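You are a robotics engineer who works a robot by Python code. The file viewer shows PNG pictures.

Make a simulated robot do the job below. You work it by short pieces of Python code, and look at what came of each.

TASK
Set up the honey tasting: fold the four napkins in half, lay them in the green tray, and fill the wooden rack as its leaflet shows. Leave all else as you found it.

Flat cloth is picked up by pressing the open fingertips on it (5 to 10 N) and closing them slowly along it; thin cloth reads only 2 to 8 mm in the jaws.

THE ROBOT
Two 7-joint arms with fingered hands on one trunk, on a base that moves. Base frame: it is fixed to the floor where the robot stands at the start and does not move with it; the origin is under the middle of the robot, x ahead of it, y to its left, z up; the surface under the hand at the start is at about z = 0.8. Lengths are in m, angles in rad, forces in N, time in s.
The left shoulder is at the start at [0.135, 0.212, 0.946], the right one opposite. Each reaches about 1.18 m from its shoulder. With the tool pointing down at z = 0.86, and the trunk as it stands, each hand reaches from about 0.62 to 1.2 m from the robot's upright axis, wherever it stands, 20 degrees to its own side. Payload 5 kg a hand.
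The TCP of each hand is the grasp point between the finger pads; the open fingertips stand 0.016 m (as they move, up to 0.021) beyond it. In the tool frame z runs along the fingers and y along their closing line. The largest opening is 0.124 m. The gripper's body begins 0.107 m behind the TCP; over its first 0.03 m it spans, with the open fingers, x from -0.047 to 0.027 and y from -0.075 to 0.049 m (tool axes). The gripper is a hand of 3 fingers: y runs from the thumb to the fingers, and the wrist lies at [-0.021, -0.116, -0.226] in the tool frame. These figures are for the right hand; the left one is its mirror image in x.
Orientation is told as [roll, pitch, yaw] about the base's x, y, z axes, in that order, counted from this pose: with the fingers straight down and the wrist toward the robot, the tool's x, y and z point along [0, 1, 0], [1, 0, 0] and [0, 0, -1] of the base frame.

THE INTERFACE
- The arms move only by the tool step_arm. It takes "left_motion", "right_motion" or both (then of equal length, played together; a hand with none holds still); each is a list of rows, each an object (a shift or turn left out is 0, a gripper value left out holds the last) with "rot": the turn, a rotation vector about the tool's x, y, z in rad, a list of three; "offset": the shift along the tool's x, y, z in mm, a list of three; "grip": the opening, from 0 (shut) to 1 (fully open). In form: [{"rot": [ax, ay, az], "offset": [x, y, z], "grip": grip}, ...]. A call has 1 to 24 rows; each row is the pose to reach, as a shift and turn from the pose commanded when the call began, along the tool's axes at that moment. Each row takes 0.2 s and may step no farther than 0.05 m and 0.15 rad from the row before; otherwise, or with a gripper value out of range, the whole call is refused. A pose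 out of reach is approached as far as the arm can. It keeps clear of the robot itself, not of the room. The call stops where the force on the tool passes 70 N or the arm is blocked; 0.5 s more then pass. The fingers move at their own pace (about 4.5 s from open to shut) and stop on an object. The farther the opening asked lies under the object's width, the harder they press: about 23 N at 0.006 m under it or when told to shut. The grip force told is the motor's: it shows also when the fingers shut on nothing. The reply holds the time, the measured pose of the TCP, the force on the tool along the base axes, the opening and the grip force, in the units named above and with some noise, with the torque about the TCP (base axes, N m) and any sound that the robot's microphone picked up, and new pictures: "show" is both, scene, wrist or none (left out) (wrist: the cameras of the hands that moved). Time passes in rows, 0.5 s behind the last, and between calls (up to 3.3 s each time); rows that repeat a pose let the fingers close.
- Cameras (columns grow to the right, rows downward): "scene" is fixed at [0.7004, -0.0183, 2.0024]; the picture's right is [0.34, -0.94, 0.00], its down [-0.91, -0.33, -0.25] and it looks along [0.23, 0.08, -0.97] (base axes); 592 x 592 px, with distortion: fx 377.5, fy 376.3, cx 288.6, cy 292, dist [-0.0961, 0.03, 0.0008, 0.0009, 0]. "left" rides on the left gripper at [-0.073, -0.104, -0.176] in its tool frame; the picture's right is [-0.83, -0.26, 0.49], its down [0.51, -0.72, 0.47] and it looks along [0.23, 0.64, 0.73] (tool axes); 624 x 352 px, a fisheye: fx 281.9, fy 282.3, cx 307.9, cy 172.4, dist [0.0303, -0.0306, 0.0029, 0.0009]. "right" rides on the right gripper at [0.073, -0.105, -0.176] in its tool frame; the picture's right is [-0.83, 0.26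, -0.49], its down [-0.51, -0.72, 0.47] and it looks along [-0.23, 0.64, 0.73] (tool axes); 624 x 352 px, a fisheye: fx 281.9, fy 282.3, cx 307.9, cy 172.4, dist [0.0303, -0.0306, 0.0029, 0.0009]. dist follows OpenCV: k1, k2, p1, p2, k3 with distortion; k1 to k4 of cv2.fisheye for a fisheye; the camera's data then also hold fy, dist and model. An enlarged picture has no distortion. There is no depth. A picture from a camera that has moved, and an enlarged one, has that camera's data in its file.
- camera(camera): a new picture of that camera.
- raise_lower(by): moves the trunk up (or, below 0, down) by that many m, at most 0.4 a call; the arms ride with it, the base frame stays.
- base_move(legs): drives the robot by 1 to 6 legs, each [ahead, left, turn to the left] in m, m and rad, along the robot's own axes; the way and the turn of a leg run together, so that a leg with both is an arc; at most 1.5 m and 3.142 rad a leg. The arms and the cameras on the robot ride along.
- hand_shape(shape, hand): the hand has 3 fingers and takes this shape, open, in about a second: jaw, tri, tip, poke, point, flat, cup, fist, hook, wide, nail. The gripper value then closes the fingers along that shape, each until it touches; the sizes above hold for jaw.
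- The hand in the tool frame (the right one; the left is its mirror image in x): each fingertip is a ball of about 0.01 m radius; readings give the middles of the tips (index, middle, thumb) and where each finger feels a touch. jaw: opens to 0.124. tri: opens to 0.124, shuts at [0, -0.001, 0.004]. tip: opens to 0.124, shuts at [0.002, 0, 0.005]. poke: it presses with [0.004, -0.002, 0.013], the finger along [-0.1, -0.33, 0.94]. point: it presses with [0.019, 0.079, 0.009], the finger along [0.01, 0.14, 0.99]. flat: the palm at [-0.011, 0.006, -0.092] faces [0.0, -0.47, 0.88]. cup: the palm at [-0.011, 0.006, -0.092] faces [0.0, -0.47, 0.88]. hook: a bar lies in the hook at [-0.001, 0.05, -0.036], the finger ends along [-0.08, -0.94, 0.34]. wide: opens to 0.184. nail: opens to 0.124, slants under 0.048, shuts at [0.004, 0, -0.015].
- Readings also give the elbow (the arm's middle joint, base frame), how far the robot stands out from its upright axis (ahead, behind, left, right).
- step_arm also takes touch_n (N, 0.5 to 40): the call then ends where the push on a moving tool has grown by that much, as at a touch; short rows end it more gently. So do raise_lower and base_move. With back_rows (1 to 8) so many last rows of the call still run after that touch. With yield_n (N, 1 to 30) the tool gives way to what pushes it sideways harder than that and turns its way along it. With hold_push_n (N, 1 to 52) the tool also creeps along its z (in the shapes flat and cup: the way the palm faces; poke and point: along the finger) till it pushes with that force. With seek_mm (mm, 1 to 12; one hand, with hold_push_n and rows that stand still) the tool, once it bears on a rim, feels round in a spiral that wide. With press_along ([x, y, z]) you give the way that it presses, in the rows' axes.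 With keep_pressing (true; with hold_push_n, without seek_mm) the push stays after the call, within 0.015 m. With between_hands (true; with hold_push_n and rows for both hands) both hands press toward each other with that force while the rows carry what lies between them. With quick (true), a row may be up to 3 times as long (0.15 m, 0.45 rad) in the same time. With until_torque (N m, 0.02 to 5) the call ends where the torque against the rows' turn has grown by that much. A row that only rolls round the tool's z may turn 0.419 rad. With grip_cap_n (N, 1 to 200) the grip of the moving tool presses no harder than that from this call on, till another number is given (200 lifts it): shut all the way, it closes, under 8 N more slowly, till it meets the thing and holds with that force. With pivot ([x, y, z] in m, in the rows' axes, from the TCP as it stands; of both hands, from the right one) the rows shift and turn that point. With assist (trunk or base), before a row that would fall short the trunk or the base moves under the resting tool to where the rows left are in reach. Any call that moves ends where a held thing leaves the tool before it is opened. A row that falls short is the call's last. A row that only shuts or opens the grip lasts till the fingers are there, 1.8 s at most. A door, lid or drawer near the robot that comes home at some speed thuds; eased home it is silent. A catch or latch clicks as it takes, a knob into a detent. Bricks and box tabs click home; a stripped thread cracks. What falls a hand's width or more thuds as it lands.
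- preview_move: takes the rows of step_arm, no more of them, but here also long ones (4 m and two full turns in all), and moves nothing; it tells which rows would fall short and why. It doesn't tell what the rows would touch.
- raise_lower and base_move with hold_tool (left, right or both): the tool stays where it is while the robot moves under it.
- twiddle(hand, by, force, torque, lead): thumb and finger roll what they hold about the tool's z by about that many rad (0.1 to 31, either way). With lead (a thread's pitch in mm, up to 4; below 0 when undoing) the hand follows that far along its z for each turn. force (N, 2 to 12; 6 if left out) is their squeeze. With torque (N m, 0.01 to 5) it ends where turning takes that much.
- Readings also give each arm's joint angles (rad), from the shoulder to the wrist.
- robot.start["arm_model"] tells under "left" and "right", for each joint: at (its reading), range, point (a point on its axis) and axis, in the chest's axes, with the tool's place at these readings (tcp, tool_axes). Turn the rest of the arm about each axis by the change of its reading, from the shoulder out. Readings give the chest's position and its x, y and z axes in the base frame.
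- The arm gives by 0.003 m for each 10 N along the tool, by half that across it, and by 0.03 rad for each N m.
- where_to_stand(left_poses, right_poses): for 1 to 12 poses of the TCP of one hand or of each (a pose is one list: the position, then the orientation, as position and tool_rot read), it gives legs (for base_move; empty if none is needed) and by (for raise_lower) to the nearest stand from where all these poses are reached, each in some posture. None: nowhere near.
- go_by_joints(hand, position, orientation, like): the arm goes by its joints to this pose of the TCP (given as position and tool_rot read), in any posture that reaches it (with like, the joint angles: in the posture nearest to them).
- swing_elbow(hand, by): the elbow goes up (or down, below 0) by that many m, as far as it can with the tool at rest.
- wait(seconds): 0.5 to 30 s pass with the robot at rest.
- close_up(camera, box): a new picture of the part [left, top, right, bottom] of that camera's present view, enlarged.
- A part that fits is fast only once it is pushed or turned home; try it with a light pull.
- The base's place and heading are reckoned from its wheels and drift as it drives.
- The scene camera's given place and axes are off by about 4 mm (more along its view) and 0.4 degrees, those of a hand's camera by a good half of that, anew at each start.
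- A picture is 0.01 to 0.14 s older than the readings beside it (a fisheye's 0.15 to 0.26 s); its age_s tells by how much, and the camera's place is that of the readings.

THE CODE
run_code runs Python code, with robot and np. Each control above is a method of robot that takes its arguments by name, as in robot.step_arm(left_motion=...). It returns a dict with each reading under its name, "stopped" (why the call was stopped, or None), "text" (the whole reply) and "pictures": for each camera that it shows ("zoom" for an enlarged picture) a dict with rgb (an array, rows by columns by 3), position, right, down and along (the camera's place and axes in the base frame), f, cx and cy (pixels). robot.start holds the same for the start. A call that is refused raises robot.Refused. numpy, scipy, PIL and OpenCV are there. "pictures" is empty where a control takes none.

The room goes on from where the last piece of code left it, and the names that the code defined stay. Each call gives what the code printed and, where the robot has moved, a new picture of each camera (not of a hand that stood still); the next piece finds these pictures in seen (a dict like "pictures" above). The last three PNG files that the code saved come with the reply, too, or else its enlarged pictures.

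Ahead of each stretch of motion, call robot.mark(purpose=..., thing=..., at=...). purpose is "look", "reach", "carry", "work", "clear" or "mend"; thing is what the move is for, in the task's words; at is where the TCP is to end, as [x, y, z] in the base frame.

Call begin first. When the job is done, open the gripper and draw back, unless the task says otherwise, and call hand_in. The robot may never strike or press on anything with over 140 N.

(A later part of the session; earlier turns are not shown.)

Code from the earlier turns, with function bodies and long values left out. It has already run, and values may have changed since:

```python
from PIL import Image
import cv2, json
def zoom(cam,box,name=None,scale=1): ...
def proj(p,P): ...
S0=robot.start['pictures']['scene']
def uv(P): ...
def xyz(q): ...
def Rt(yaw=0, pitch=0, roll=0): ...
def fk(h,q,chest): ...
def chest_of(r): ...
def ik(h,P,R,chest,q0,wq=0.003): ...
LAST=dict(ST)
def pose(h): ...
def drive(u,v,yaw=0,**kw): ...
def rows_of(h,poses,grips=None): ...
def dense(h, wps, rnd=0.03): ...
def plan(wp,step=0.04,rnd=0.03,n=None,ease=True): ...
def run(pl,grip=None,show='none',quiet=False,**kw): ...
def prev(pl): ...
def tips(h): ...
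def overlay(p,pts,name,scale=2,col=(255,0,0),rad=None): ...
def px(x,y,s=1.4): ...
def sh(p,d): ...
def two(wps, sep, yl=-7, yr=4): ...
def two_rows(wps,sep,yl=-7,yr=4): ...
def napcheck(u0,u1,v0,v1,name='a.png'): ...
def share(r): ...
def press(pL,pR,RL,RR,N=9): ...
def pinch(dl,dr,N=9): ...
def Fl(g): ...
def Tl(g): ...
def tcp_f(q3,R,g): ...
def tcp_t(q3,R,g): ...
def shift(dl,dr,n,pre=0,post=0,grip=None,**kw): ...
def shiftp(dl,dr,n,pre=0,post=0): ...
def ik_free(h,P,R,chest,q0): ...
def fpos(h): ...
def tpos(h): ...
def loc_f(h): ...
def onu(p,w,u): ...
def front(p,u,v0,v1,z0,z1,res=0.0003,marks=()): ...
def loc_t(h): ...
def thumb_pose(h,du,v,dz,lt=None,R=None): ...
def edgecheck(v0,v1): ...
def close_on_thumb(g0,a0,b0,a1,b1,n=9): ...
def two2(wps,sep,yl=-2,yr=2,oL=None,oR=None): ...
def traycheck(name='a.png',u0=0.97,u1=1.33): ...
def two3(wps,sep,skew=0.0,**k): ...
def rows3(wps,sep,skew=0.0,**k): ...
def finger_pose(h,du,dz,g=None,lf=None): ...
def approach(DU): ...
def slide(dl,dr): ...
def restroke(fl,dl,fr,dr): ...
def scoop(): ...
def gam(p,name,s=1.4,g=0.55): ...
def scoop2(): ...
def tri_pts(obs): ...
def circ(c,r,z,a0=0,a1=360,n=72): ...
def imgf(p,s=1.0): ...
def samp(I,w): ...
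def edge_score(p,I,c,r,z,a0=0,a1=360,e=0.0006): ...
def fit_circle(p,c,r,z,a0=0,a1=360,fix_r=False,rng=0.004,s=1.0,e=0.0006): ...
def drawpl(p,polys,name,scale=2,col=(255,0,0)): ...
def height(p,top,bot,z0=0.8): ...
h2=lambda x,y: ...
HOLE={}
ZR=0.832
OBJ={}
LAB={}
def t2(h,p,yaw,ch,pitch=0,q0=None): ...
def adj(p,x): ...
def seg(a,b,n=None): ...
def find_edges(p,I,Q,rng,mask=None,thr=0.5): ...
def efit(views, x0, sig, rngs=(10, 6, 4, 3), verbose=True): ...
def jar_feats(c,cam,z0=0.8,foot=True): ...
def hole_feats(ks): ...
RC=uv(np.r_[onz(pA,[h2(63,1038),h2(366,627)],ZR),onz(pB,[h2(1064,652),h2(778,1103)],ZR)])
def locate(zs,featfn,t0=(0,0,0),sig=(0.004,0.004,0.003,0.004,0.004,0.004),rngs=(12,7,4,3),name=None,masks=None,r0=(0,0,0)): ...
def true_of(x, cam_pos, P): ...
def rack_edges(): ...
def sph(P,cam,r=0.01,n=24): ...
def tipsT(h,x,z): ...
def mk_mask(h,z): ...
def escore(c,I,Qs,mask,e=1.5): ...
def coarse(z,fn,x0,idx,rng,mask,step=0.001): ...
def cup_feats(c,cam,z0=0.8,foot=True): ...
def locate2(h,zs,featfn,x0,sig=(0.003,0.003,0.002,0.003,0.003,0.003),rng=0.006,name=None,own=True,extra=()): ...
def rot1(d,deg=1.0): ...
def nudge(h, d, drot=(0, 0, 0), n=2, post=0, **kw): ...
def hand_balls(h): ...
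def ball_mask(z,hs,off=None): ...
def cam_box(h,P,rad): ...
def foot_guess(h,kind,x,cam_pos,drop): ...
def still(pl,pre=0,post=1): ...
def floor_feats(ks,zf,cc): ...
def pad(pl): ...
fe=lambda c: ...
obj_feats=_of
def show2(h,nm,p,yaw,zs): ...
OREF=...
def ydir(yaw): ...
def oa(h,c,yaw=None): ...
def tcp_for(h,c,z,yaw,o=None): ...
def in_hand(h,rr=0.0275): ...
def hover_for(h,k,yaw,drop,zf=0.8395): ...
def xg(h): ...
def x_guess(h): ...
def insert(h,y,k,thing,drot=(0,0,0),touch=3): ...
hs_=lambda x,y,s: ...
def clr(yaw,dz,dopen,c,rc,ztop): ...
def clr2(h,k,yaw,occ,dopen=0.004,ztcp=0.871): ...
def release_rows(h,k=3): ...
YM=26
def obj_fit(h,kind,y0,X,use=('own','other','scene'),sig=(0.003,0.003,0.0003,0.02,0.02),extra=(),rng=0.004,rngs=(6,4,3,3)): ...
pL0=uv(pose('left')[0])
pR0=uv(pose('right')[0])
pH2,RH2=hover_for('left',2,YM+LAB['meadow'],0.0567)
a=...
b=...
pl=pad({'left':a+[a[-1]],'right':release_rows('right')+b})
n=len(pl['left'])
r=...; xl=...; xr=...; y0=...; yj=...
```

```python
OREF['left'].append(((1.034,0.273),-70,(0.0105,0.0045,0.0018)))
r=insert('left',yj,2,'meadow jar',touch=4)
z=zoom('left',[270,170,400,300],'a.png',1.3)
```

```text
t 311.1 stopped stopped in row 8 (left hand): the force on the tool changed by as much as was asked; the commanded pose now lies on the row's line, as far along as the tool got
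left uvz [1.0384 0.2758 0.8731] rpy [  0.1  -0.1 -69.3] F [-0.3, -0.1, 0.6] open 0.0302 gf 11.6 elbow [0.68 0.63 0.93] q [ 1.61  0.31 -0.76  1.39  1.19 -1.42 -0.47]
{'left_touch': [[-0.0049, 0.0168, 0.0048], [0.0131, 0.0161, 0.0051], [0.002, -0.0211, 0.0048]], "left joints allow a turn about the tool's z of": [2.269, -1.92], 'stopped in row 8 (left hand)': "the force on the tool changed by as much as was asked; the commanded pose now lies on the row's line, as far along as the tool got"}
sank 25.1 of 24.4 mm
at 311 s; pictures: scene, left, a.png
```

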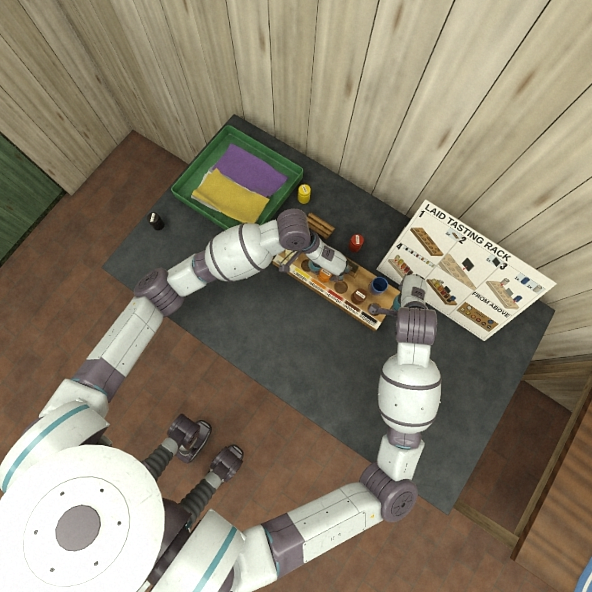

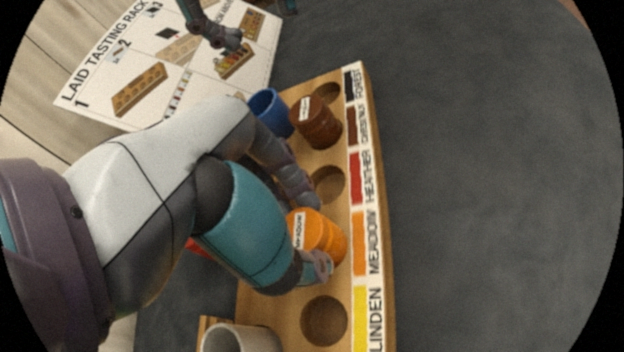

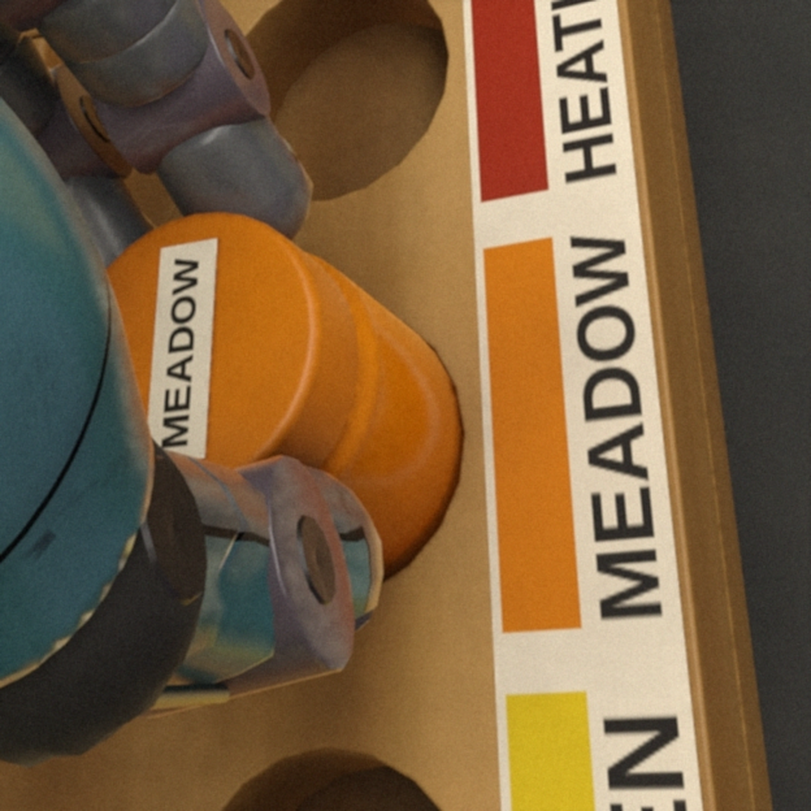

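```python
def balls_at(h,P,R):
    sx=1 if h=='right' else -1
    L=[((0,0.035,0),0.025),((0,-0.04,-0.01),0.02),((0,0.04,-0.06),0.028),((0,-0.045,-0.075),0.03),((-0.005*sx,0,-0.11),0.04),((-0.01*sx,-0.035,-0.135),0.042),((-0.015*sx,-0.075,-0.18),0.042),((-0.021*sx,-0.116,-0.226),0.06),((0.073*sx,-0.105,-0.18),0.025)]
    out=[(P+R@np.array(l),r) for l,r in L]; W=out[7][0]
    q,e,er=ik(h,P,R,chest_of(LAST),np.array(LAST[h+'_joint angles'])); E=fk(h,q,chest_of(LAST))[2][3]
    return out+[(W+(E-W)*t,0.07 if t<0.6 else 0.055) for t in np.linspace(0.2,1,6)]
def gap(pl):
    g=[]
    for a,b in zip(pl['left'],pl['right']):
        A=balls_at('left',*a); B=balls_at('right',*b); g.append(min(np.linalg.norm(p-q)-r1-r2 for p,r1 in A for q,r2 in B))
    print('gap between arms',np.round(g,2)); return min(g)
pL0=uv(pose('left')[0]); pR0=uv(pose('right')[0])
YLi=-62; YH=-15
pLi,RLi=tcp_for('left',OBJ['linden'],0.902,YLi); pHe,RHe=tcp_for('right',OBJ['heather'],0.905,YH)
a=plan({'left':[(pL0+[0,0,0.04],None),(pL0+[0.015,0.03,0.066],None),(pLi+[-0.035,-0.03,0.03],RLi),(pLi,RLi)]},step=0.036,rnd=0.018)['left']
b=plan({'right':[(pHe+[-0.025,-0.05,0.033],RHe),(pHe,RHe)]},step=0.036,rnd=0.018)['right']
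a=release_rows('left')+a
b=[pose('right')]*(len(a)+1-len(b))+b
pl=still(pad({'left':a,'right':b})); n=len(pl['left']); print(n)
g=gap(pl); r=prev(pl)
if 'every row is in reach' in r['text'] and g>0.04:
    robot.mark(purpose='reach',thing='linden jar and heather jar',at=[float(q) for q in xyz(pLi)])
    r=run(pl,grip={'left':[0.33]*6+[0.42]*(n-6),'right':None})
```

```text
18
gap between arms [0.13 0.13 0.13 0.13 0.14 0.15 0.17 0.19 0.2  0.21 0.21 0.21 0.2  0.19 0.18 0.16 0.15 0.15]
left hand would fall short: row 15, 16, 17, 18 (row 15: the arm is stretched; short by 0.016 m and 0.0 rad; the last pose is in reach with the trunk moved by -0.15 m; with assist the robot looks for a place from which the rows are in reach)
left fingertips at the last pose, as now bent (base frame): [[1.334, 0.134, 0.899], [1.357, 0.14, 0.899], [1.331, 0.187, 0.9]]
right fingertips at the last pose, as now bent (base frame): [[1.259, -0.069, 0.899], [1.248, -0.089, 0.899], [1.188, -0.038, 0.9]]
at 311 s; pictures: scene
```

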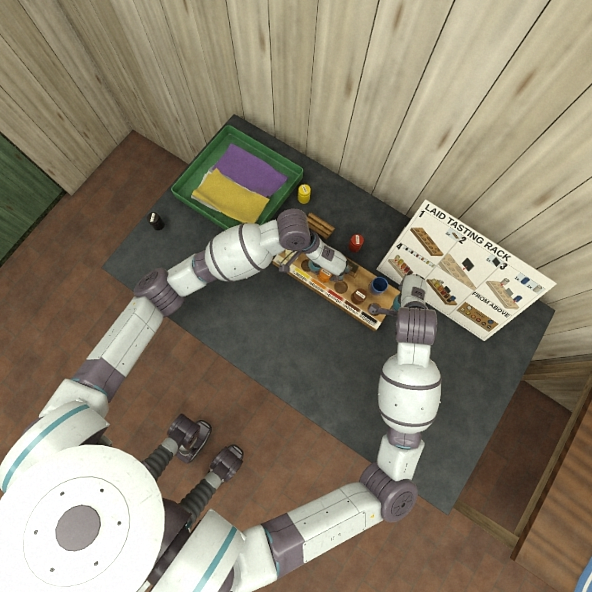

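```python
for yw_ in(-52,-48,-44,-40):
    p_,R_=tcp_for('left',OBJ['linden'],0.8595,yw_)
    pl=plan({'left':[(pL0+[0,0,0.06],None),(p_+[-0.035,-0.03,0.07],R_),(p_+[0,0,0.04],R_),(p_,R_),(p_+[0,0,0.05],R_)]},step=0.04,rnd=0.005)
    r=robot.preview_move(left_motion=rows_of('left',pl['left'])); print(yw_,r['text'].split('\n')[0][:150])
    show2('left','linden',OBJ['linden']+[0.006,-0.004],yw_,(0.86,0.9))
print([ (y,round(clr2('left',1,y,['L','card',0,2]),1)) for y in range(-40,-15,3)])
```

```text
-52 every row is in reach
 left    linden yaw  -52 e0.005 m0.14 q[ 2.   0.1 -0.4  0.2  1.  -1.2 -1.1] el[0.75 0.56 1.11] | e0.004 m0.15 q[ 2.   0.1 -0.4  0.2  1.  -1.3 -1. ] el[0.75 0.56 1.13]
-48 every row is in reach
 left    linden yaw  -48 e0.001 m0.22 q[ 2.   0.2 -0.5  0.3  1.  -1.2 -0.9] el[0.75 0.57 1.1 ] | e0.001 m0.26 q[ 2.   0.2 -0.5  0.3  1.  -1.3 -0.9] el[0.75 0.57 1.11]
-44 every row is in reach
 left    linden yaw  -44 e0.000 m0.37 q[ 1.9  0.2 -0.5  0.4  1.  -1.2 -0.8] el[0.74 0.58 1.07] | e0.000 m0.40 q[ 1.9  0.2 -0.5  0.4  1.  -1.3 -0.8] el[0.74 0.59 1.08]
-40 every row is in reach
 left    linden yaw  -40 e0.000 m0.47 q[ 1.9  0.2 -0.5  0.5  1.  -1.2 -0.7] el[0.74 0.6  1.05] | e0.000 m0.49 q[ 1.9  0.2 -0.5  0.5  1.  -1.2 -0.6] el[0.74 0.6  1.07]
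[(-40, np.float64(6.2)), (-37, np.float64(7.9)), (-34, np.float64(9.3)), (-31, np.float64(7.4)), (-28, np.float64(5.6)), (-25, np.float64(3.9)), (-22, np.float64(2.3)), (-19, np.float64(0.8)), (-16, np.float64(-0.6))]
at 311 s; pictures: scene
```

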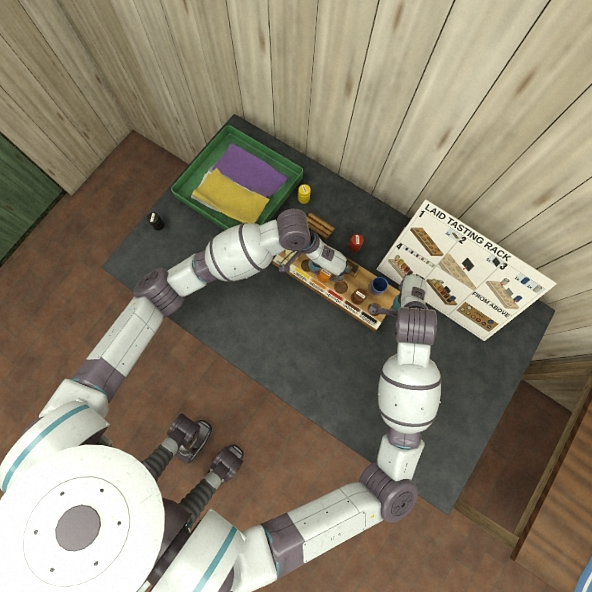

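```python
YLi=-48
pLi,RLi=tcp_for('left',OBJ['linden'],0.902,YLi)
a=plan({'left':[(pL0+[0,0,0.04],None),(pL0+[0.015,0.03,0.066],None),(pLi+[-0.035,-0.03,0.03],RLi),(pLi,RLi)]},step=0.036,rnd=0.018)['left']
b=plan({'right':[(pHe+[-0.025,-0.05,0.033],RHe),(pHe,RHe)]},step=0.036,rnd=0.018)['right']
a=release_rows('left')+a
b=[pose('right')]*(len(a)-len(b))+b
pl=still(pad({'left':a,'right':b})); n=len(pl['left']); print(n)
g=gap(pl); r=prev(pl)
if 'every row is in reach' in r['text'] and g>0.04:
    robot.mark(purpose='reach',thing='linden jar and heather jar',at=[float(q) for q in xyz(pLi)])
    r=run(pl,grip={'left':[0.33]*6+[0.44]*(n-6),'right':None})
```

```text
17
gap between arms [0.13 0.13 0.13 0.13 0.14 0.15 0.17 0.18 0.18 0.18 0.17 0.16 0.14 0.13 0.12 0.12 0.12]
every row is in reach
left fingertips at the last pose, as now bent (base frame): [[1.339, 0.133, 0.899], [1.36, 0.144, 0.899], [1.323, 0.183, 0.9]]
right fingertips at the last pose, as now bent (base frame): [[1.259, -0.069, 0.899], [1.248, -0.089, 0.899], [1.188, -0.038, 0.9]]
t 315.9 stopped None
left uvz [1.2466 0.5029 0.9038] rpy [  0.    0.2 -47.3] F [-0.1, 0.1, 0.0] open 0.0522 gf 0.1 elbow [0.74 0.6  1.09] q [ 1.96  0.22 -0.64  0.42  1.14 -1.27 -0.83]
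right uvz [1.1945 0.2661 0.9042] rpy [ -0.2   0.  -14. ] F [-0.5, -0.4, 0.0] open 0.0551 gf 0.2 elbow [0.73 0.03 1.  ] q [ 1.77  0.16 -0.84  1.09  0.4  -1.5   0.84]
{"left joints allow a turn about the tool's z of": [0.0, -1.92], "right joints allow a turn about the tool's z of": [1.047, -1.571]}
at 316 s; pictures: scene, right, left
```

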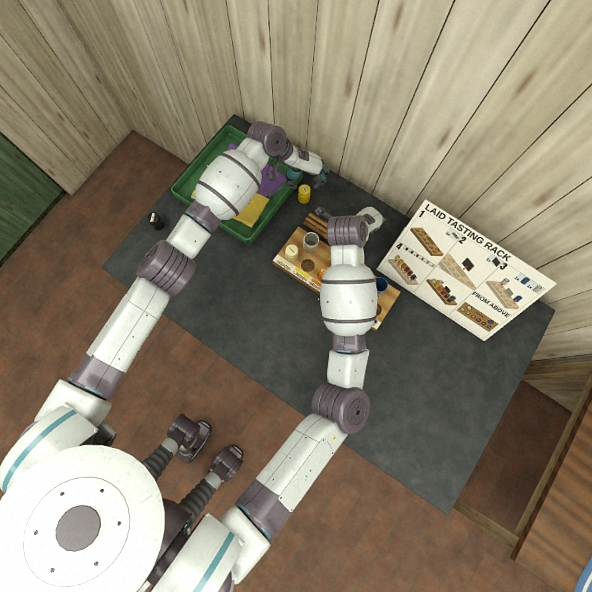

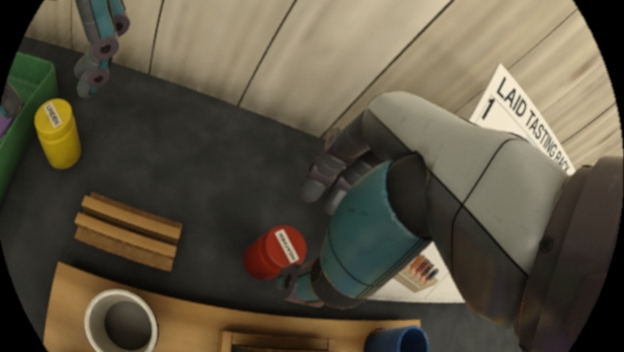

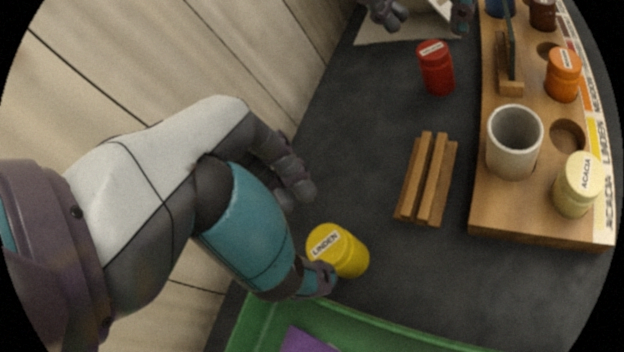

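```python
zl=zoom('left',[290,40,590,310])
xl=locate2('left',zl,lambda c:jar_feats(OBJ['linden'],c)+jar_feats(OBJ['heather'],c)+[seg(RC[0],RC[1]),seg(RC[1],RC[2])],x_guess('left'),name='a.png')
zr=zoom('right',[40,100,330,352])
xr=locate2('right',zr,lambda c:jar_feats(OBJ['linden'],c)+jar_feats(OBJ['heather'],c)+[seg(RC[0],RC[1]),seg(RC[1],RC[2])],x_guess('right'),name='b.png')
```

```text
n 392 median px 0.14 inl 0.92
left dt [-0.5 -9.3  1.3] dr [ 0.28  1.92 -0.63] arm-scene at tcp [6.8 9.8 2.8]
n 365 median px 0.13 inl 0.97
right dt [ -3.1 -15.1   1.5] dr [ 0.34  0.02 -1.2 ] arm-scene at tcp [ 5.2 15.8 -0.9]
at 316 s; pictures: a.png, b.png
```

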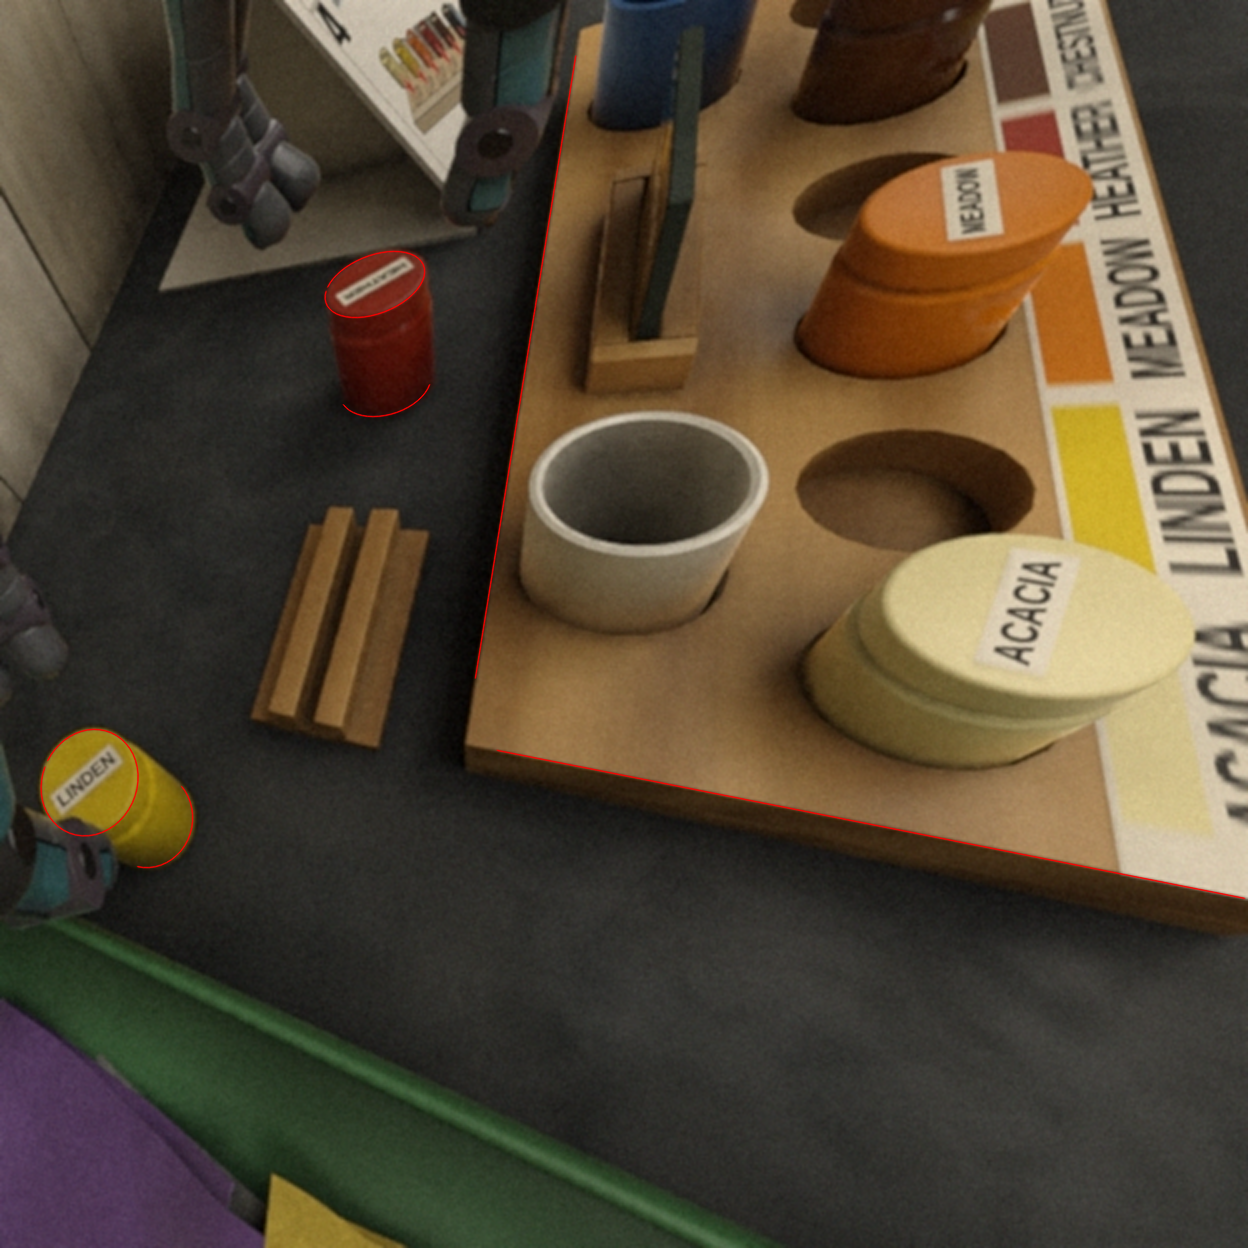

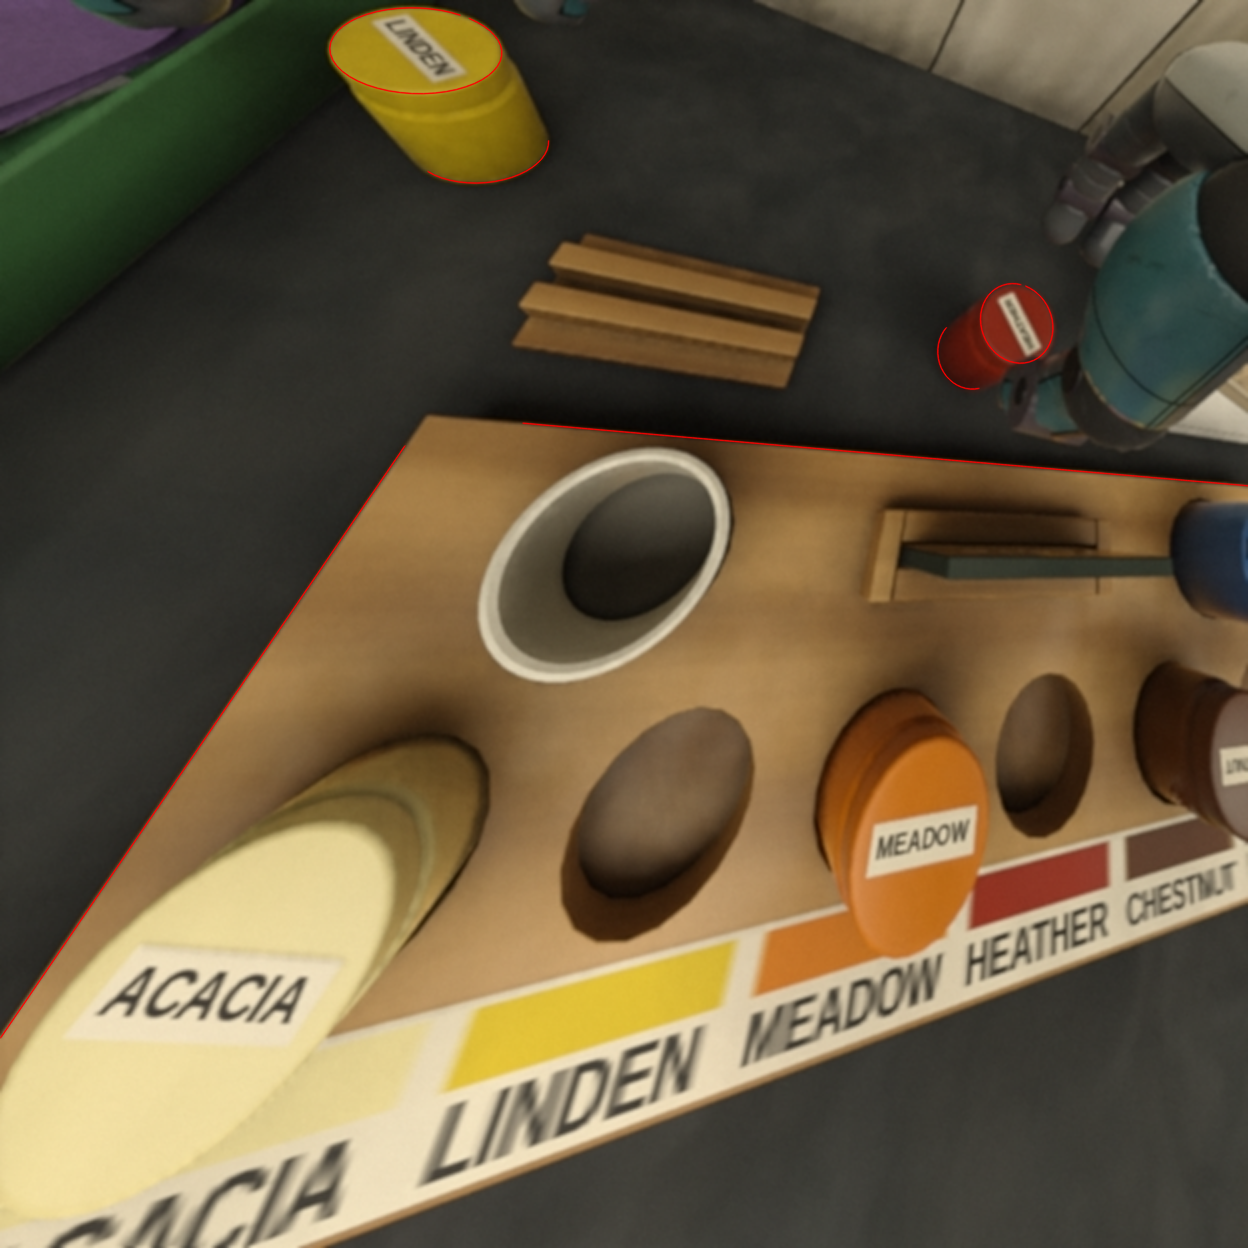

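```python
OREF['left'].append(((1.243,0.4945),-48,(0.0072,0.0098,0.0022))); OREF['right'].append(((1.191,0.25),-15,(0.0052,0.0158,-0.0012)))
pLi,RLi=tcp_for('left',OBJ['linden'],0.8595,YLi); pHe,RHe=tcp_for('right',OBJ['heather'],0.860,YH)
pl=plan({'left':[(pLi+[0,0,0.02],RLi),(pLi,RLi)],'right':[(pHe+[0,0,0.02],RHe),(pHe,RHe)]},step=0.013,rnd=0.01); k=len(pl['left'])
pl=still(pl,post=6)
robot.mark(purpose='reach',thing='linden jar and heather jar',at=[float(q) for q in xyz(pHe)])
r=run(pl,grip=[None]*k+[0.0]*6)
print(LAST['left_fingertips'],LAST['right_fingertips'],in_hand('left'),in_hand('right'))
```

```text
t 320.1 stopped None
left uvz [1.2467 0.504  0.8615] rpy [ -0.1   0.2 -46.7] F [0.0, 0.1, 0.3] open 0.0313 gf 11.5 elbow [0.74 0.59 1.07] q [ 1.92  0.22 -0.63  0.4   1.14 -1.22 -0.85]
right uvz [1.1973 0.2673 0.8588] rpy [ -0.1  -0.1 -14. ] F [-0.5, -0.6, 0.4] open 0.0299 gf 12.5 elbow [0.72 0.04 0.98] q [ 1.74  0.16 -0.87  1.07  0.39 -1.44  0.86]
{'left_mean force': [0.22, 0.18, 0.42], 'left_touch': [[-0.007, 0.0178, 0.0057], [0.0107, 0.0167, 0.0066], [0.0009, -0.0199, 0.0043]], 'right_mean force': [-0.39, -0.53, 0.28], 'right_touch': [[0.0069, 0.017, 0.0047], [-0.0119, 0.0177, 0.0051], [-0.0012, -0.0185, 0.0036]], "left joints allow a turn about the tool's z of": [0.0, -1.92], "right joints allow a turn about the tool's z of": [1.047, -1.571]}
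[[-0.0078, 0.0247, 0.0049], [0.0157, 0.0226, 0.0047], [0.0004, -0.0287, 0.0027]] [[0.0087, 0.0229, 0.005], [-0.0159, 0.0249, 0.0047], [0.0003, -0.0272, 0.003]] [0.0037 0.0032] [-0.0057 -0.    ]
at 320 s; pictures: scene, right, left
```

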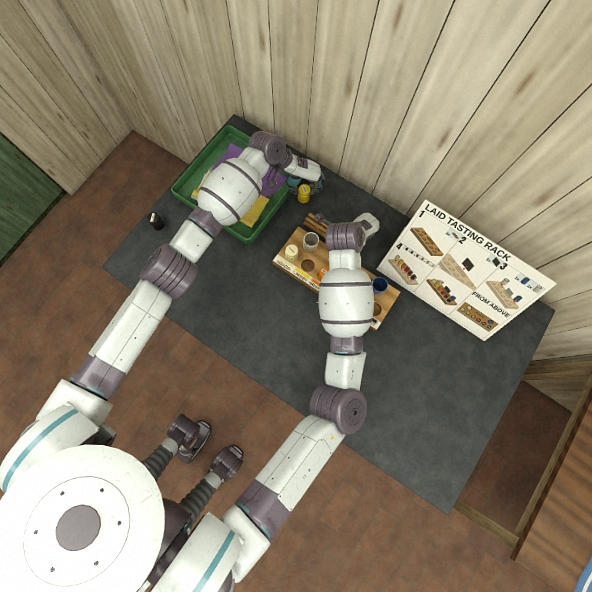

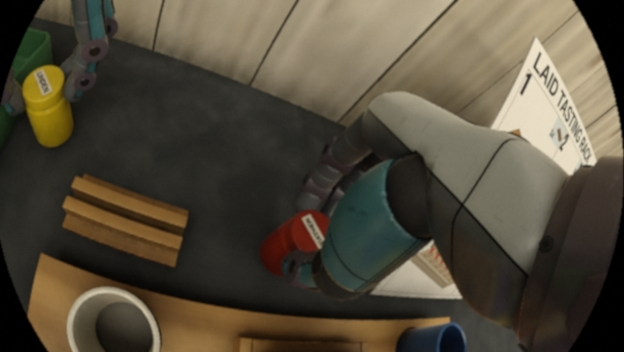

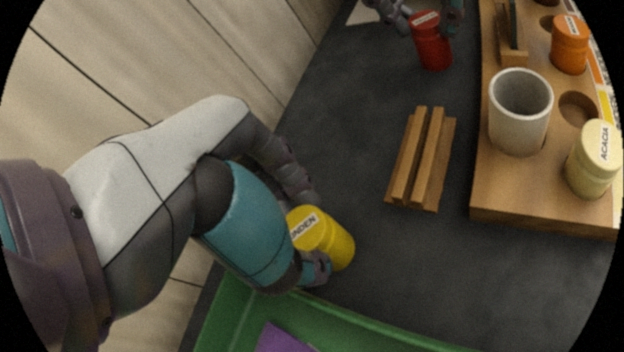

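```python
pR0=uv(pose('right')[0]); pH3,RH3=hover_for('right',3,38,0.0575)
pl=plan({'right':[(pR0+[0,0,0.075],None),(pR0+[-0.035,-0.008,0.125],Rt(-3,0)),(pH3+[0.012,0.004,0.088],Rt(32,0)),(pH3+[-0.003,0,0.04],RH3),(pH3,RH3)]},step=0.038,rnd=0.02)
print(np.round([uv(p[0]) for p in pl['right']],3))
pl=still(pl); r=prev(pl)
if 'every row is in reach' in r['text']:
    robot.mark(purpose='carry',thing='heather jar',at=[float(q) for q in xyz(pH3)])
    r=run(pl)
    zr=zoom('right',[130,100,380,352])
    xr=locate2('right',zr,lambda c:hole_feats([1,5])+[seg(RC[3],RC[0]),seg(RC[2],RC[3]),seg(RC[1],RC[1]+[0,-0.03,0])],x_guess('right'),name='a.png')
    zl=zoom('left',[330,0,610,250])
    xl=locate2('left',zl,lambda c:hole_feats([1])+[seg(RC[0],RC[1]),seg(RC[1],RC[2])]+cup_feats(HOLE['L'],c,0.815,False),xl,name='b.png')
    y0=foot_guess('right','jar',xr,zr['position'],0.0575); print(y0)
    yj=obj_fit('right','jar',y0,{'left':xl,'right':xr},use=('own','scene'),extra=hole_feats([3]),sig=(0.003,0.003,0.0002,0.02,0.02))
    print('to go mm',np.round((np.r_[HOLE[3][:2],ZR]-yj[:3])*1000,1))
```

```text
[[1.197 0.267 0.871]
 [1.197 0.267 0.895]
 [1.195 0.267 0.931]
 [1.178 0.263 0.961]
 [1.159 0.258 0.982]
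 [1.139 0.253 0.984]
 [1.118 0.247 0.984]
 [1.098 0.242 0.984]
 [1.078 0.236 0.984]
 [1.058 0.231 0.984]
 [1.042 0.227 0.967]
 [1.034 0.224 0.932]
 [1.035 0.224 0.908]
 [1.036 0.224 0.896]]
every row is in reach
right fingertips at the last pose, as now bent (base frame): [[1.076, -0.038, 0.891], [1.088, -0.06, 0.891], [1.034, -0.067, 0.893]]
t 323.4 stopped None
right uvz [1.036  0.2242 0.8954] rpy [ 0.5 -0.1 39.2] F [0.0, -0.1, -1.0] open 0.0296 gf 12.2 elbow [ 0.65 -0.12  0.93] q [ 1.55  0.49 -0.71  1.62  0.96 -1.42  0.07]
{'left_touch': [[-0.0071, 0.0184, 0.0046], [0.0105, 0.0165, 0.0044], [0.0004, -0.0198, 0.0041]], 'right_touch': [[0.006, 0.0173, 0.0042], [-0.0123, 0.018, 0.0051], [-0.0008, -0.0188, 0.0046]], "right joints allow a turn about the tool's z of": [2.967, -2.967]}
n 252 median px 0.06 inl 0.99
right dt [-8.2 -8.4 -1.1] dr [ 0.33 -0.82 -0.98] arm-scene at tcp [ 5.5  9.5 -0.8]
n 429 median px 0.14 inl 0.93
left dt [ -7.4 -10.7   2.8] dr [ 0.76  0.35 -0.63] arm-scene at tcp [ 8.8  9.7 -1.7]
[1.0343 0.2106 0.8386 0.     0.    ]
n 139 median px 0.65 inl 0.62
foot mm [1031.3  210.5  838.6] lean deg [ 0.4 -0.4]
to go mm [ 3.3 -1.1 -6.6]
at 323 s; pictures: scene, right, a.png, b.png, c.png
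```

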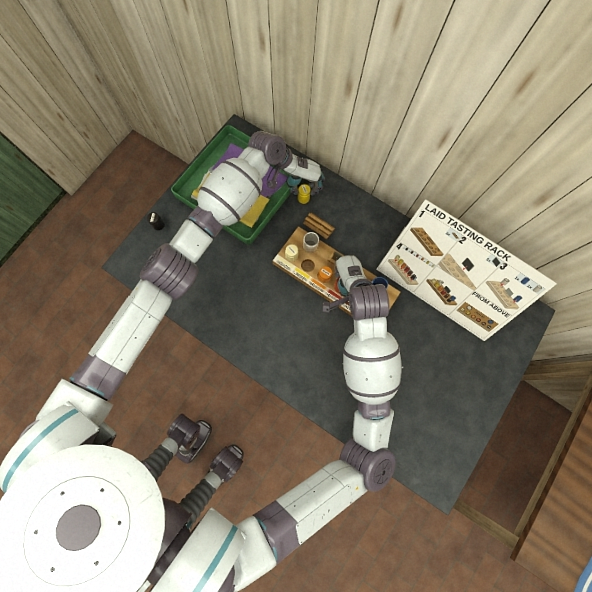

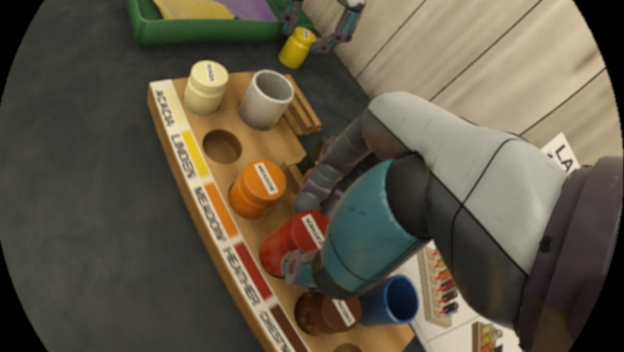

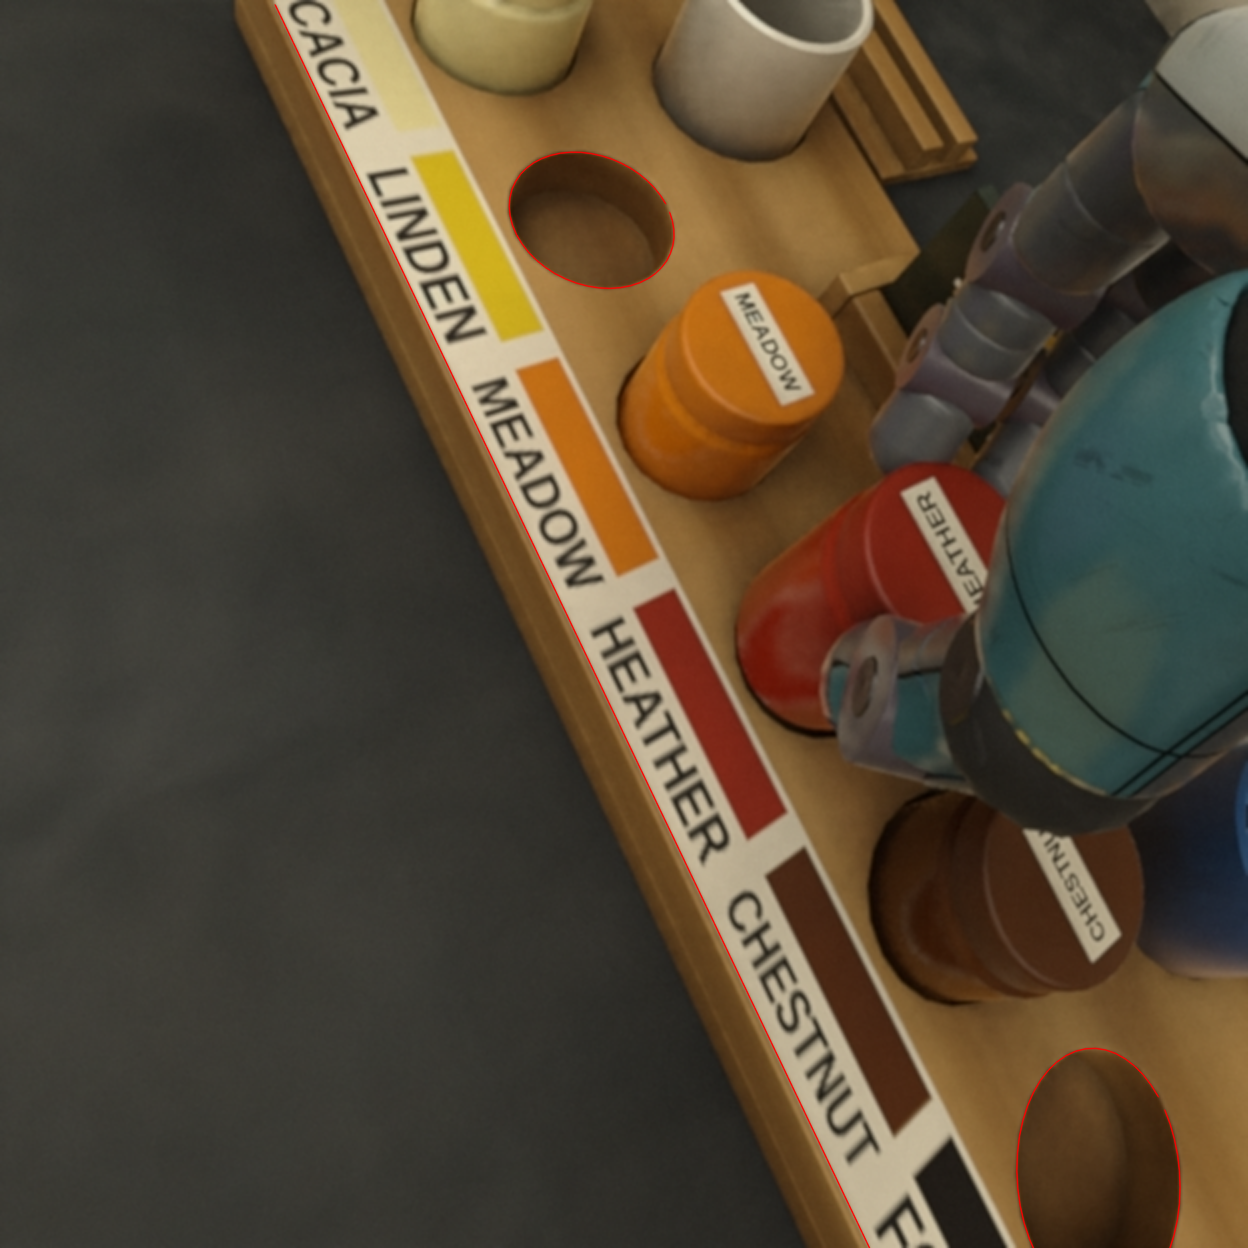

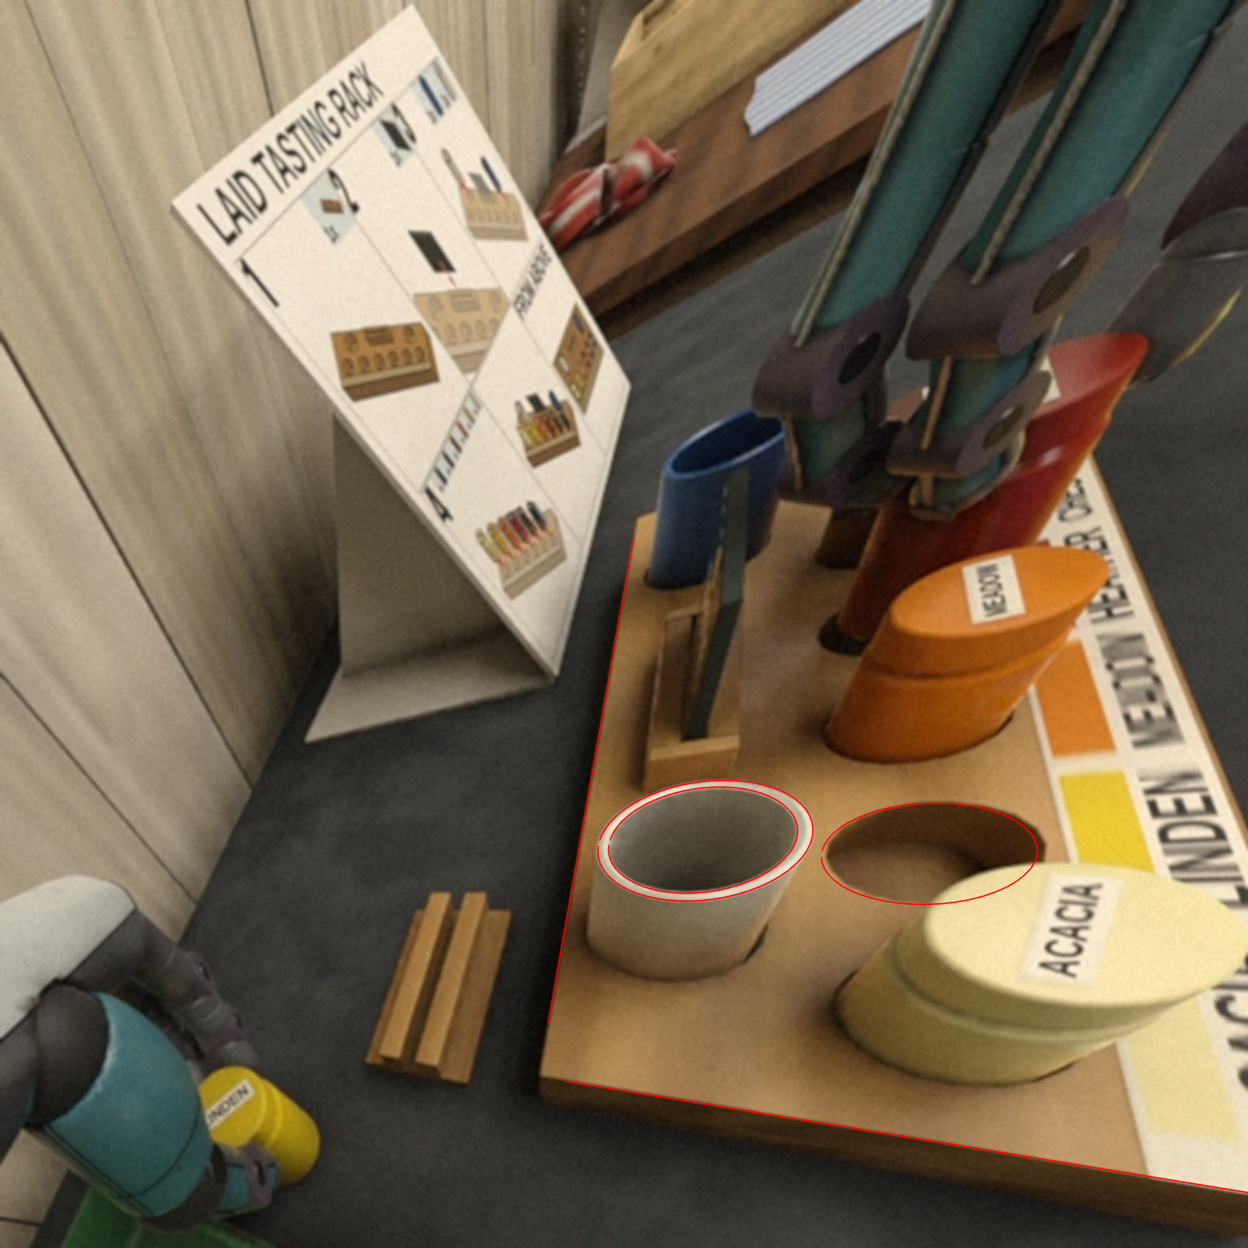

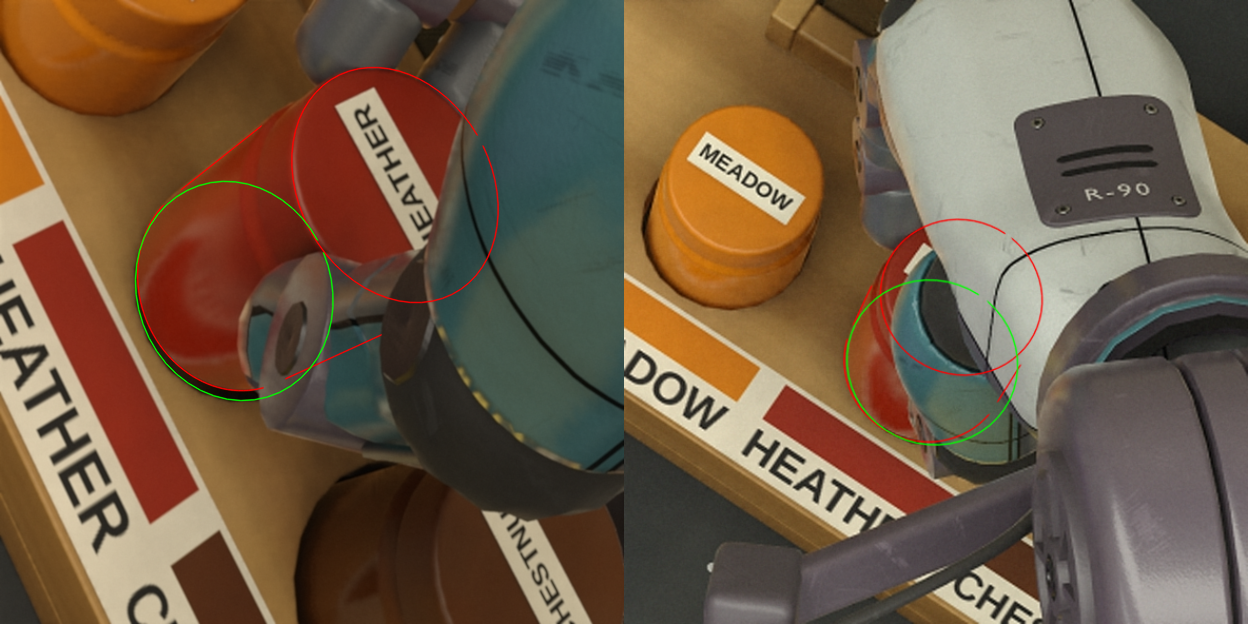

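```python
r=insert('right',yj,3,'heather jar',touch=4)
z=zoom('right',[220,170,350,300],'a.png',1.3); z=zoom('left',[480,0,600,100],'b.png',1.3)
```

```text
t 325.6 stopped stopped in row 8 (right hand): the force on the tool changed by as much as was asked; the commanded pose now lies on the row's line, as far along as the tool got
right uvz [1.0386 0.2231 0.871 ] rpy [ 0.5 -0.1 39.1] F [-0.4, 0.1, 0.0] open 0.0299 gf 11.4 elbow [ 0.64 -0.12  0.92] q [ 1.52  0.49 -0.73  1.61  0.95 -1.38  0.05]
{'left_touch': [[-0.0067, 0.0175, 0.0045], [0.011, 0.0163, 0.0044], [0.0006, -0.0201, 0.0039]], 'right_touch': [[0.0049, 0.016, 0.0048], [-0.0124, 0.0179, 0.0051], [-0.0008, -0.0193, 0.0045]], "right joints allow a turn about the tool's z of": [1.396, -2.793], 'stopped in row 8 (right hand)': "the force on the tool changed by as much as was asked; the commanded pose now lies on the row's line, as far along as the tool got"}
sank 24.4 of 24.6 mm
at 326 s; pictures: scene, right, a.png, b.png
```

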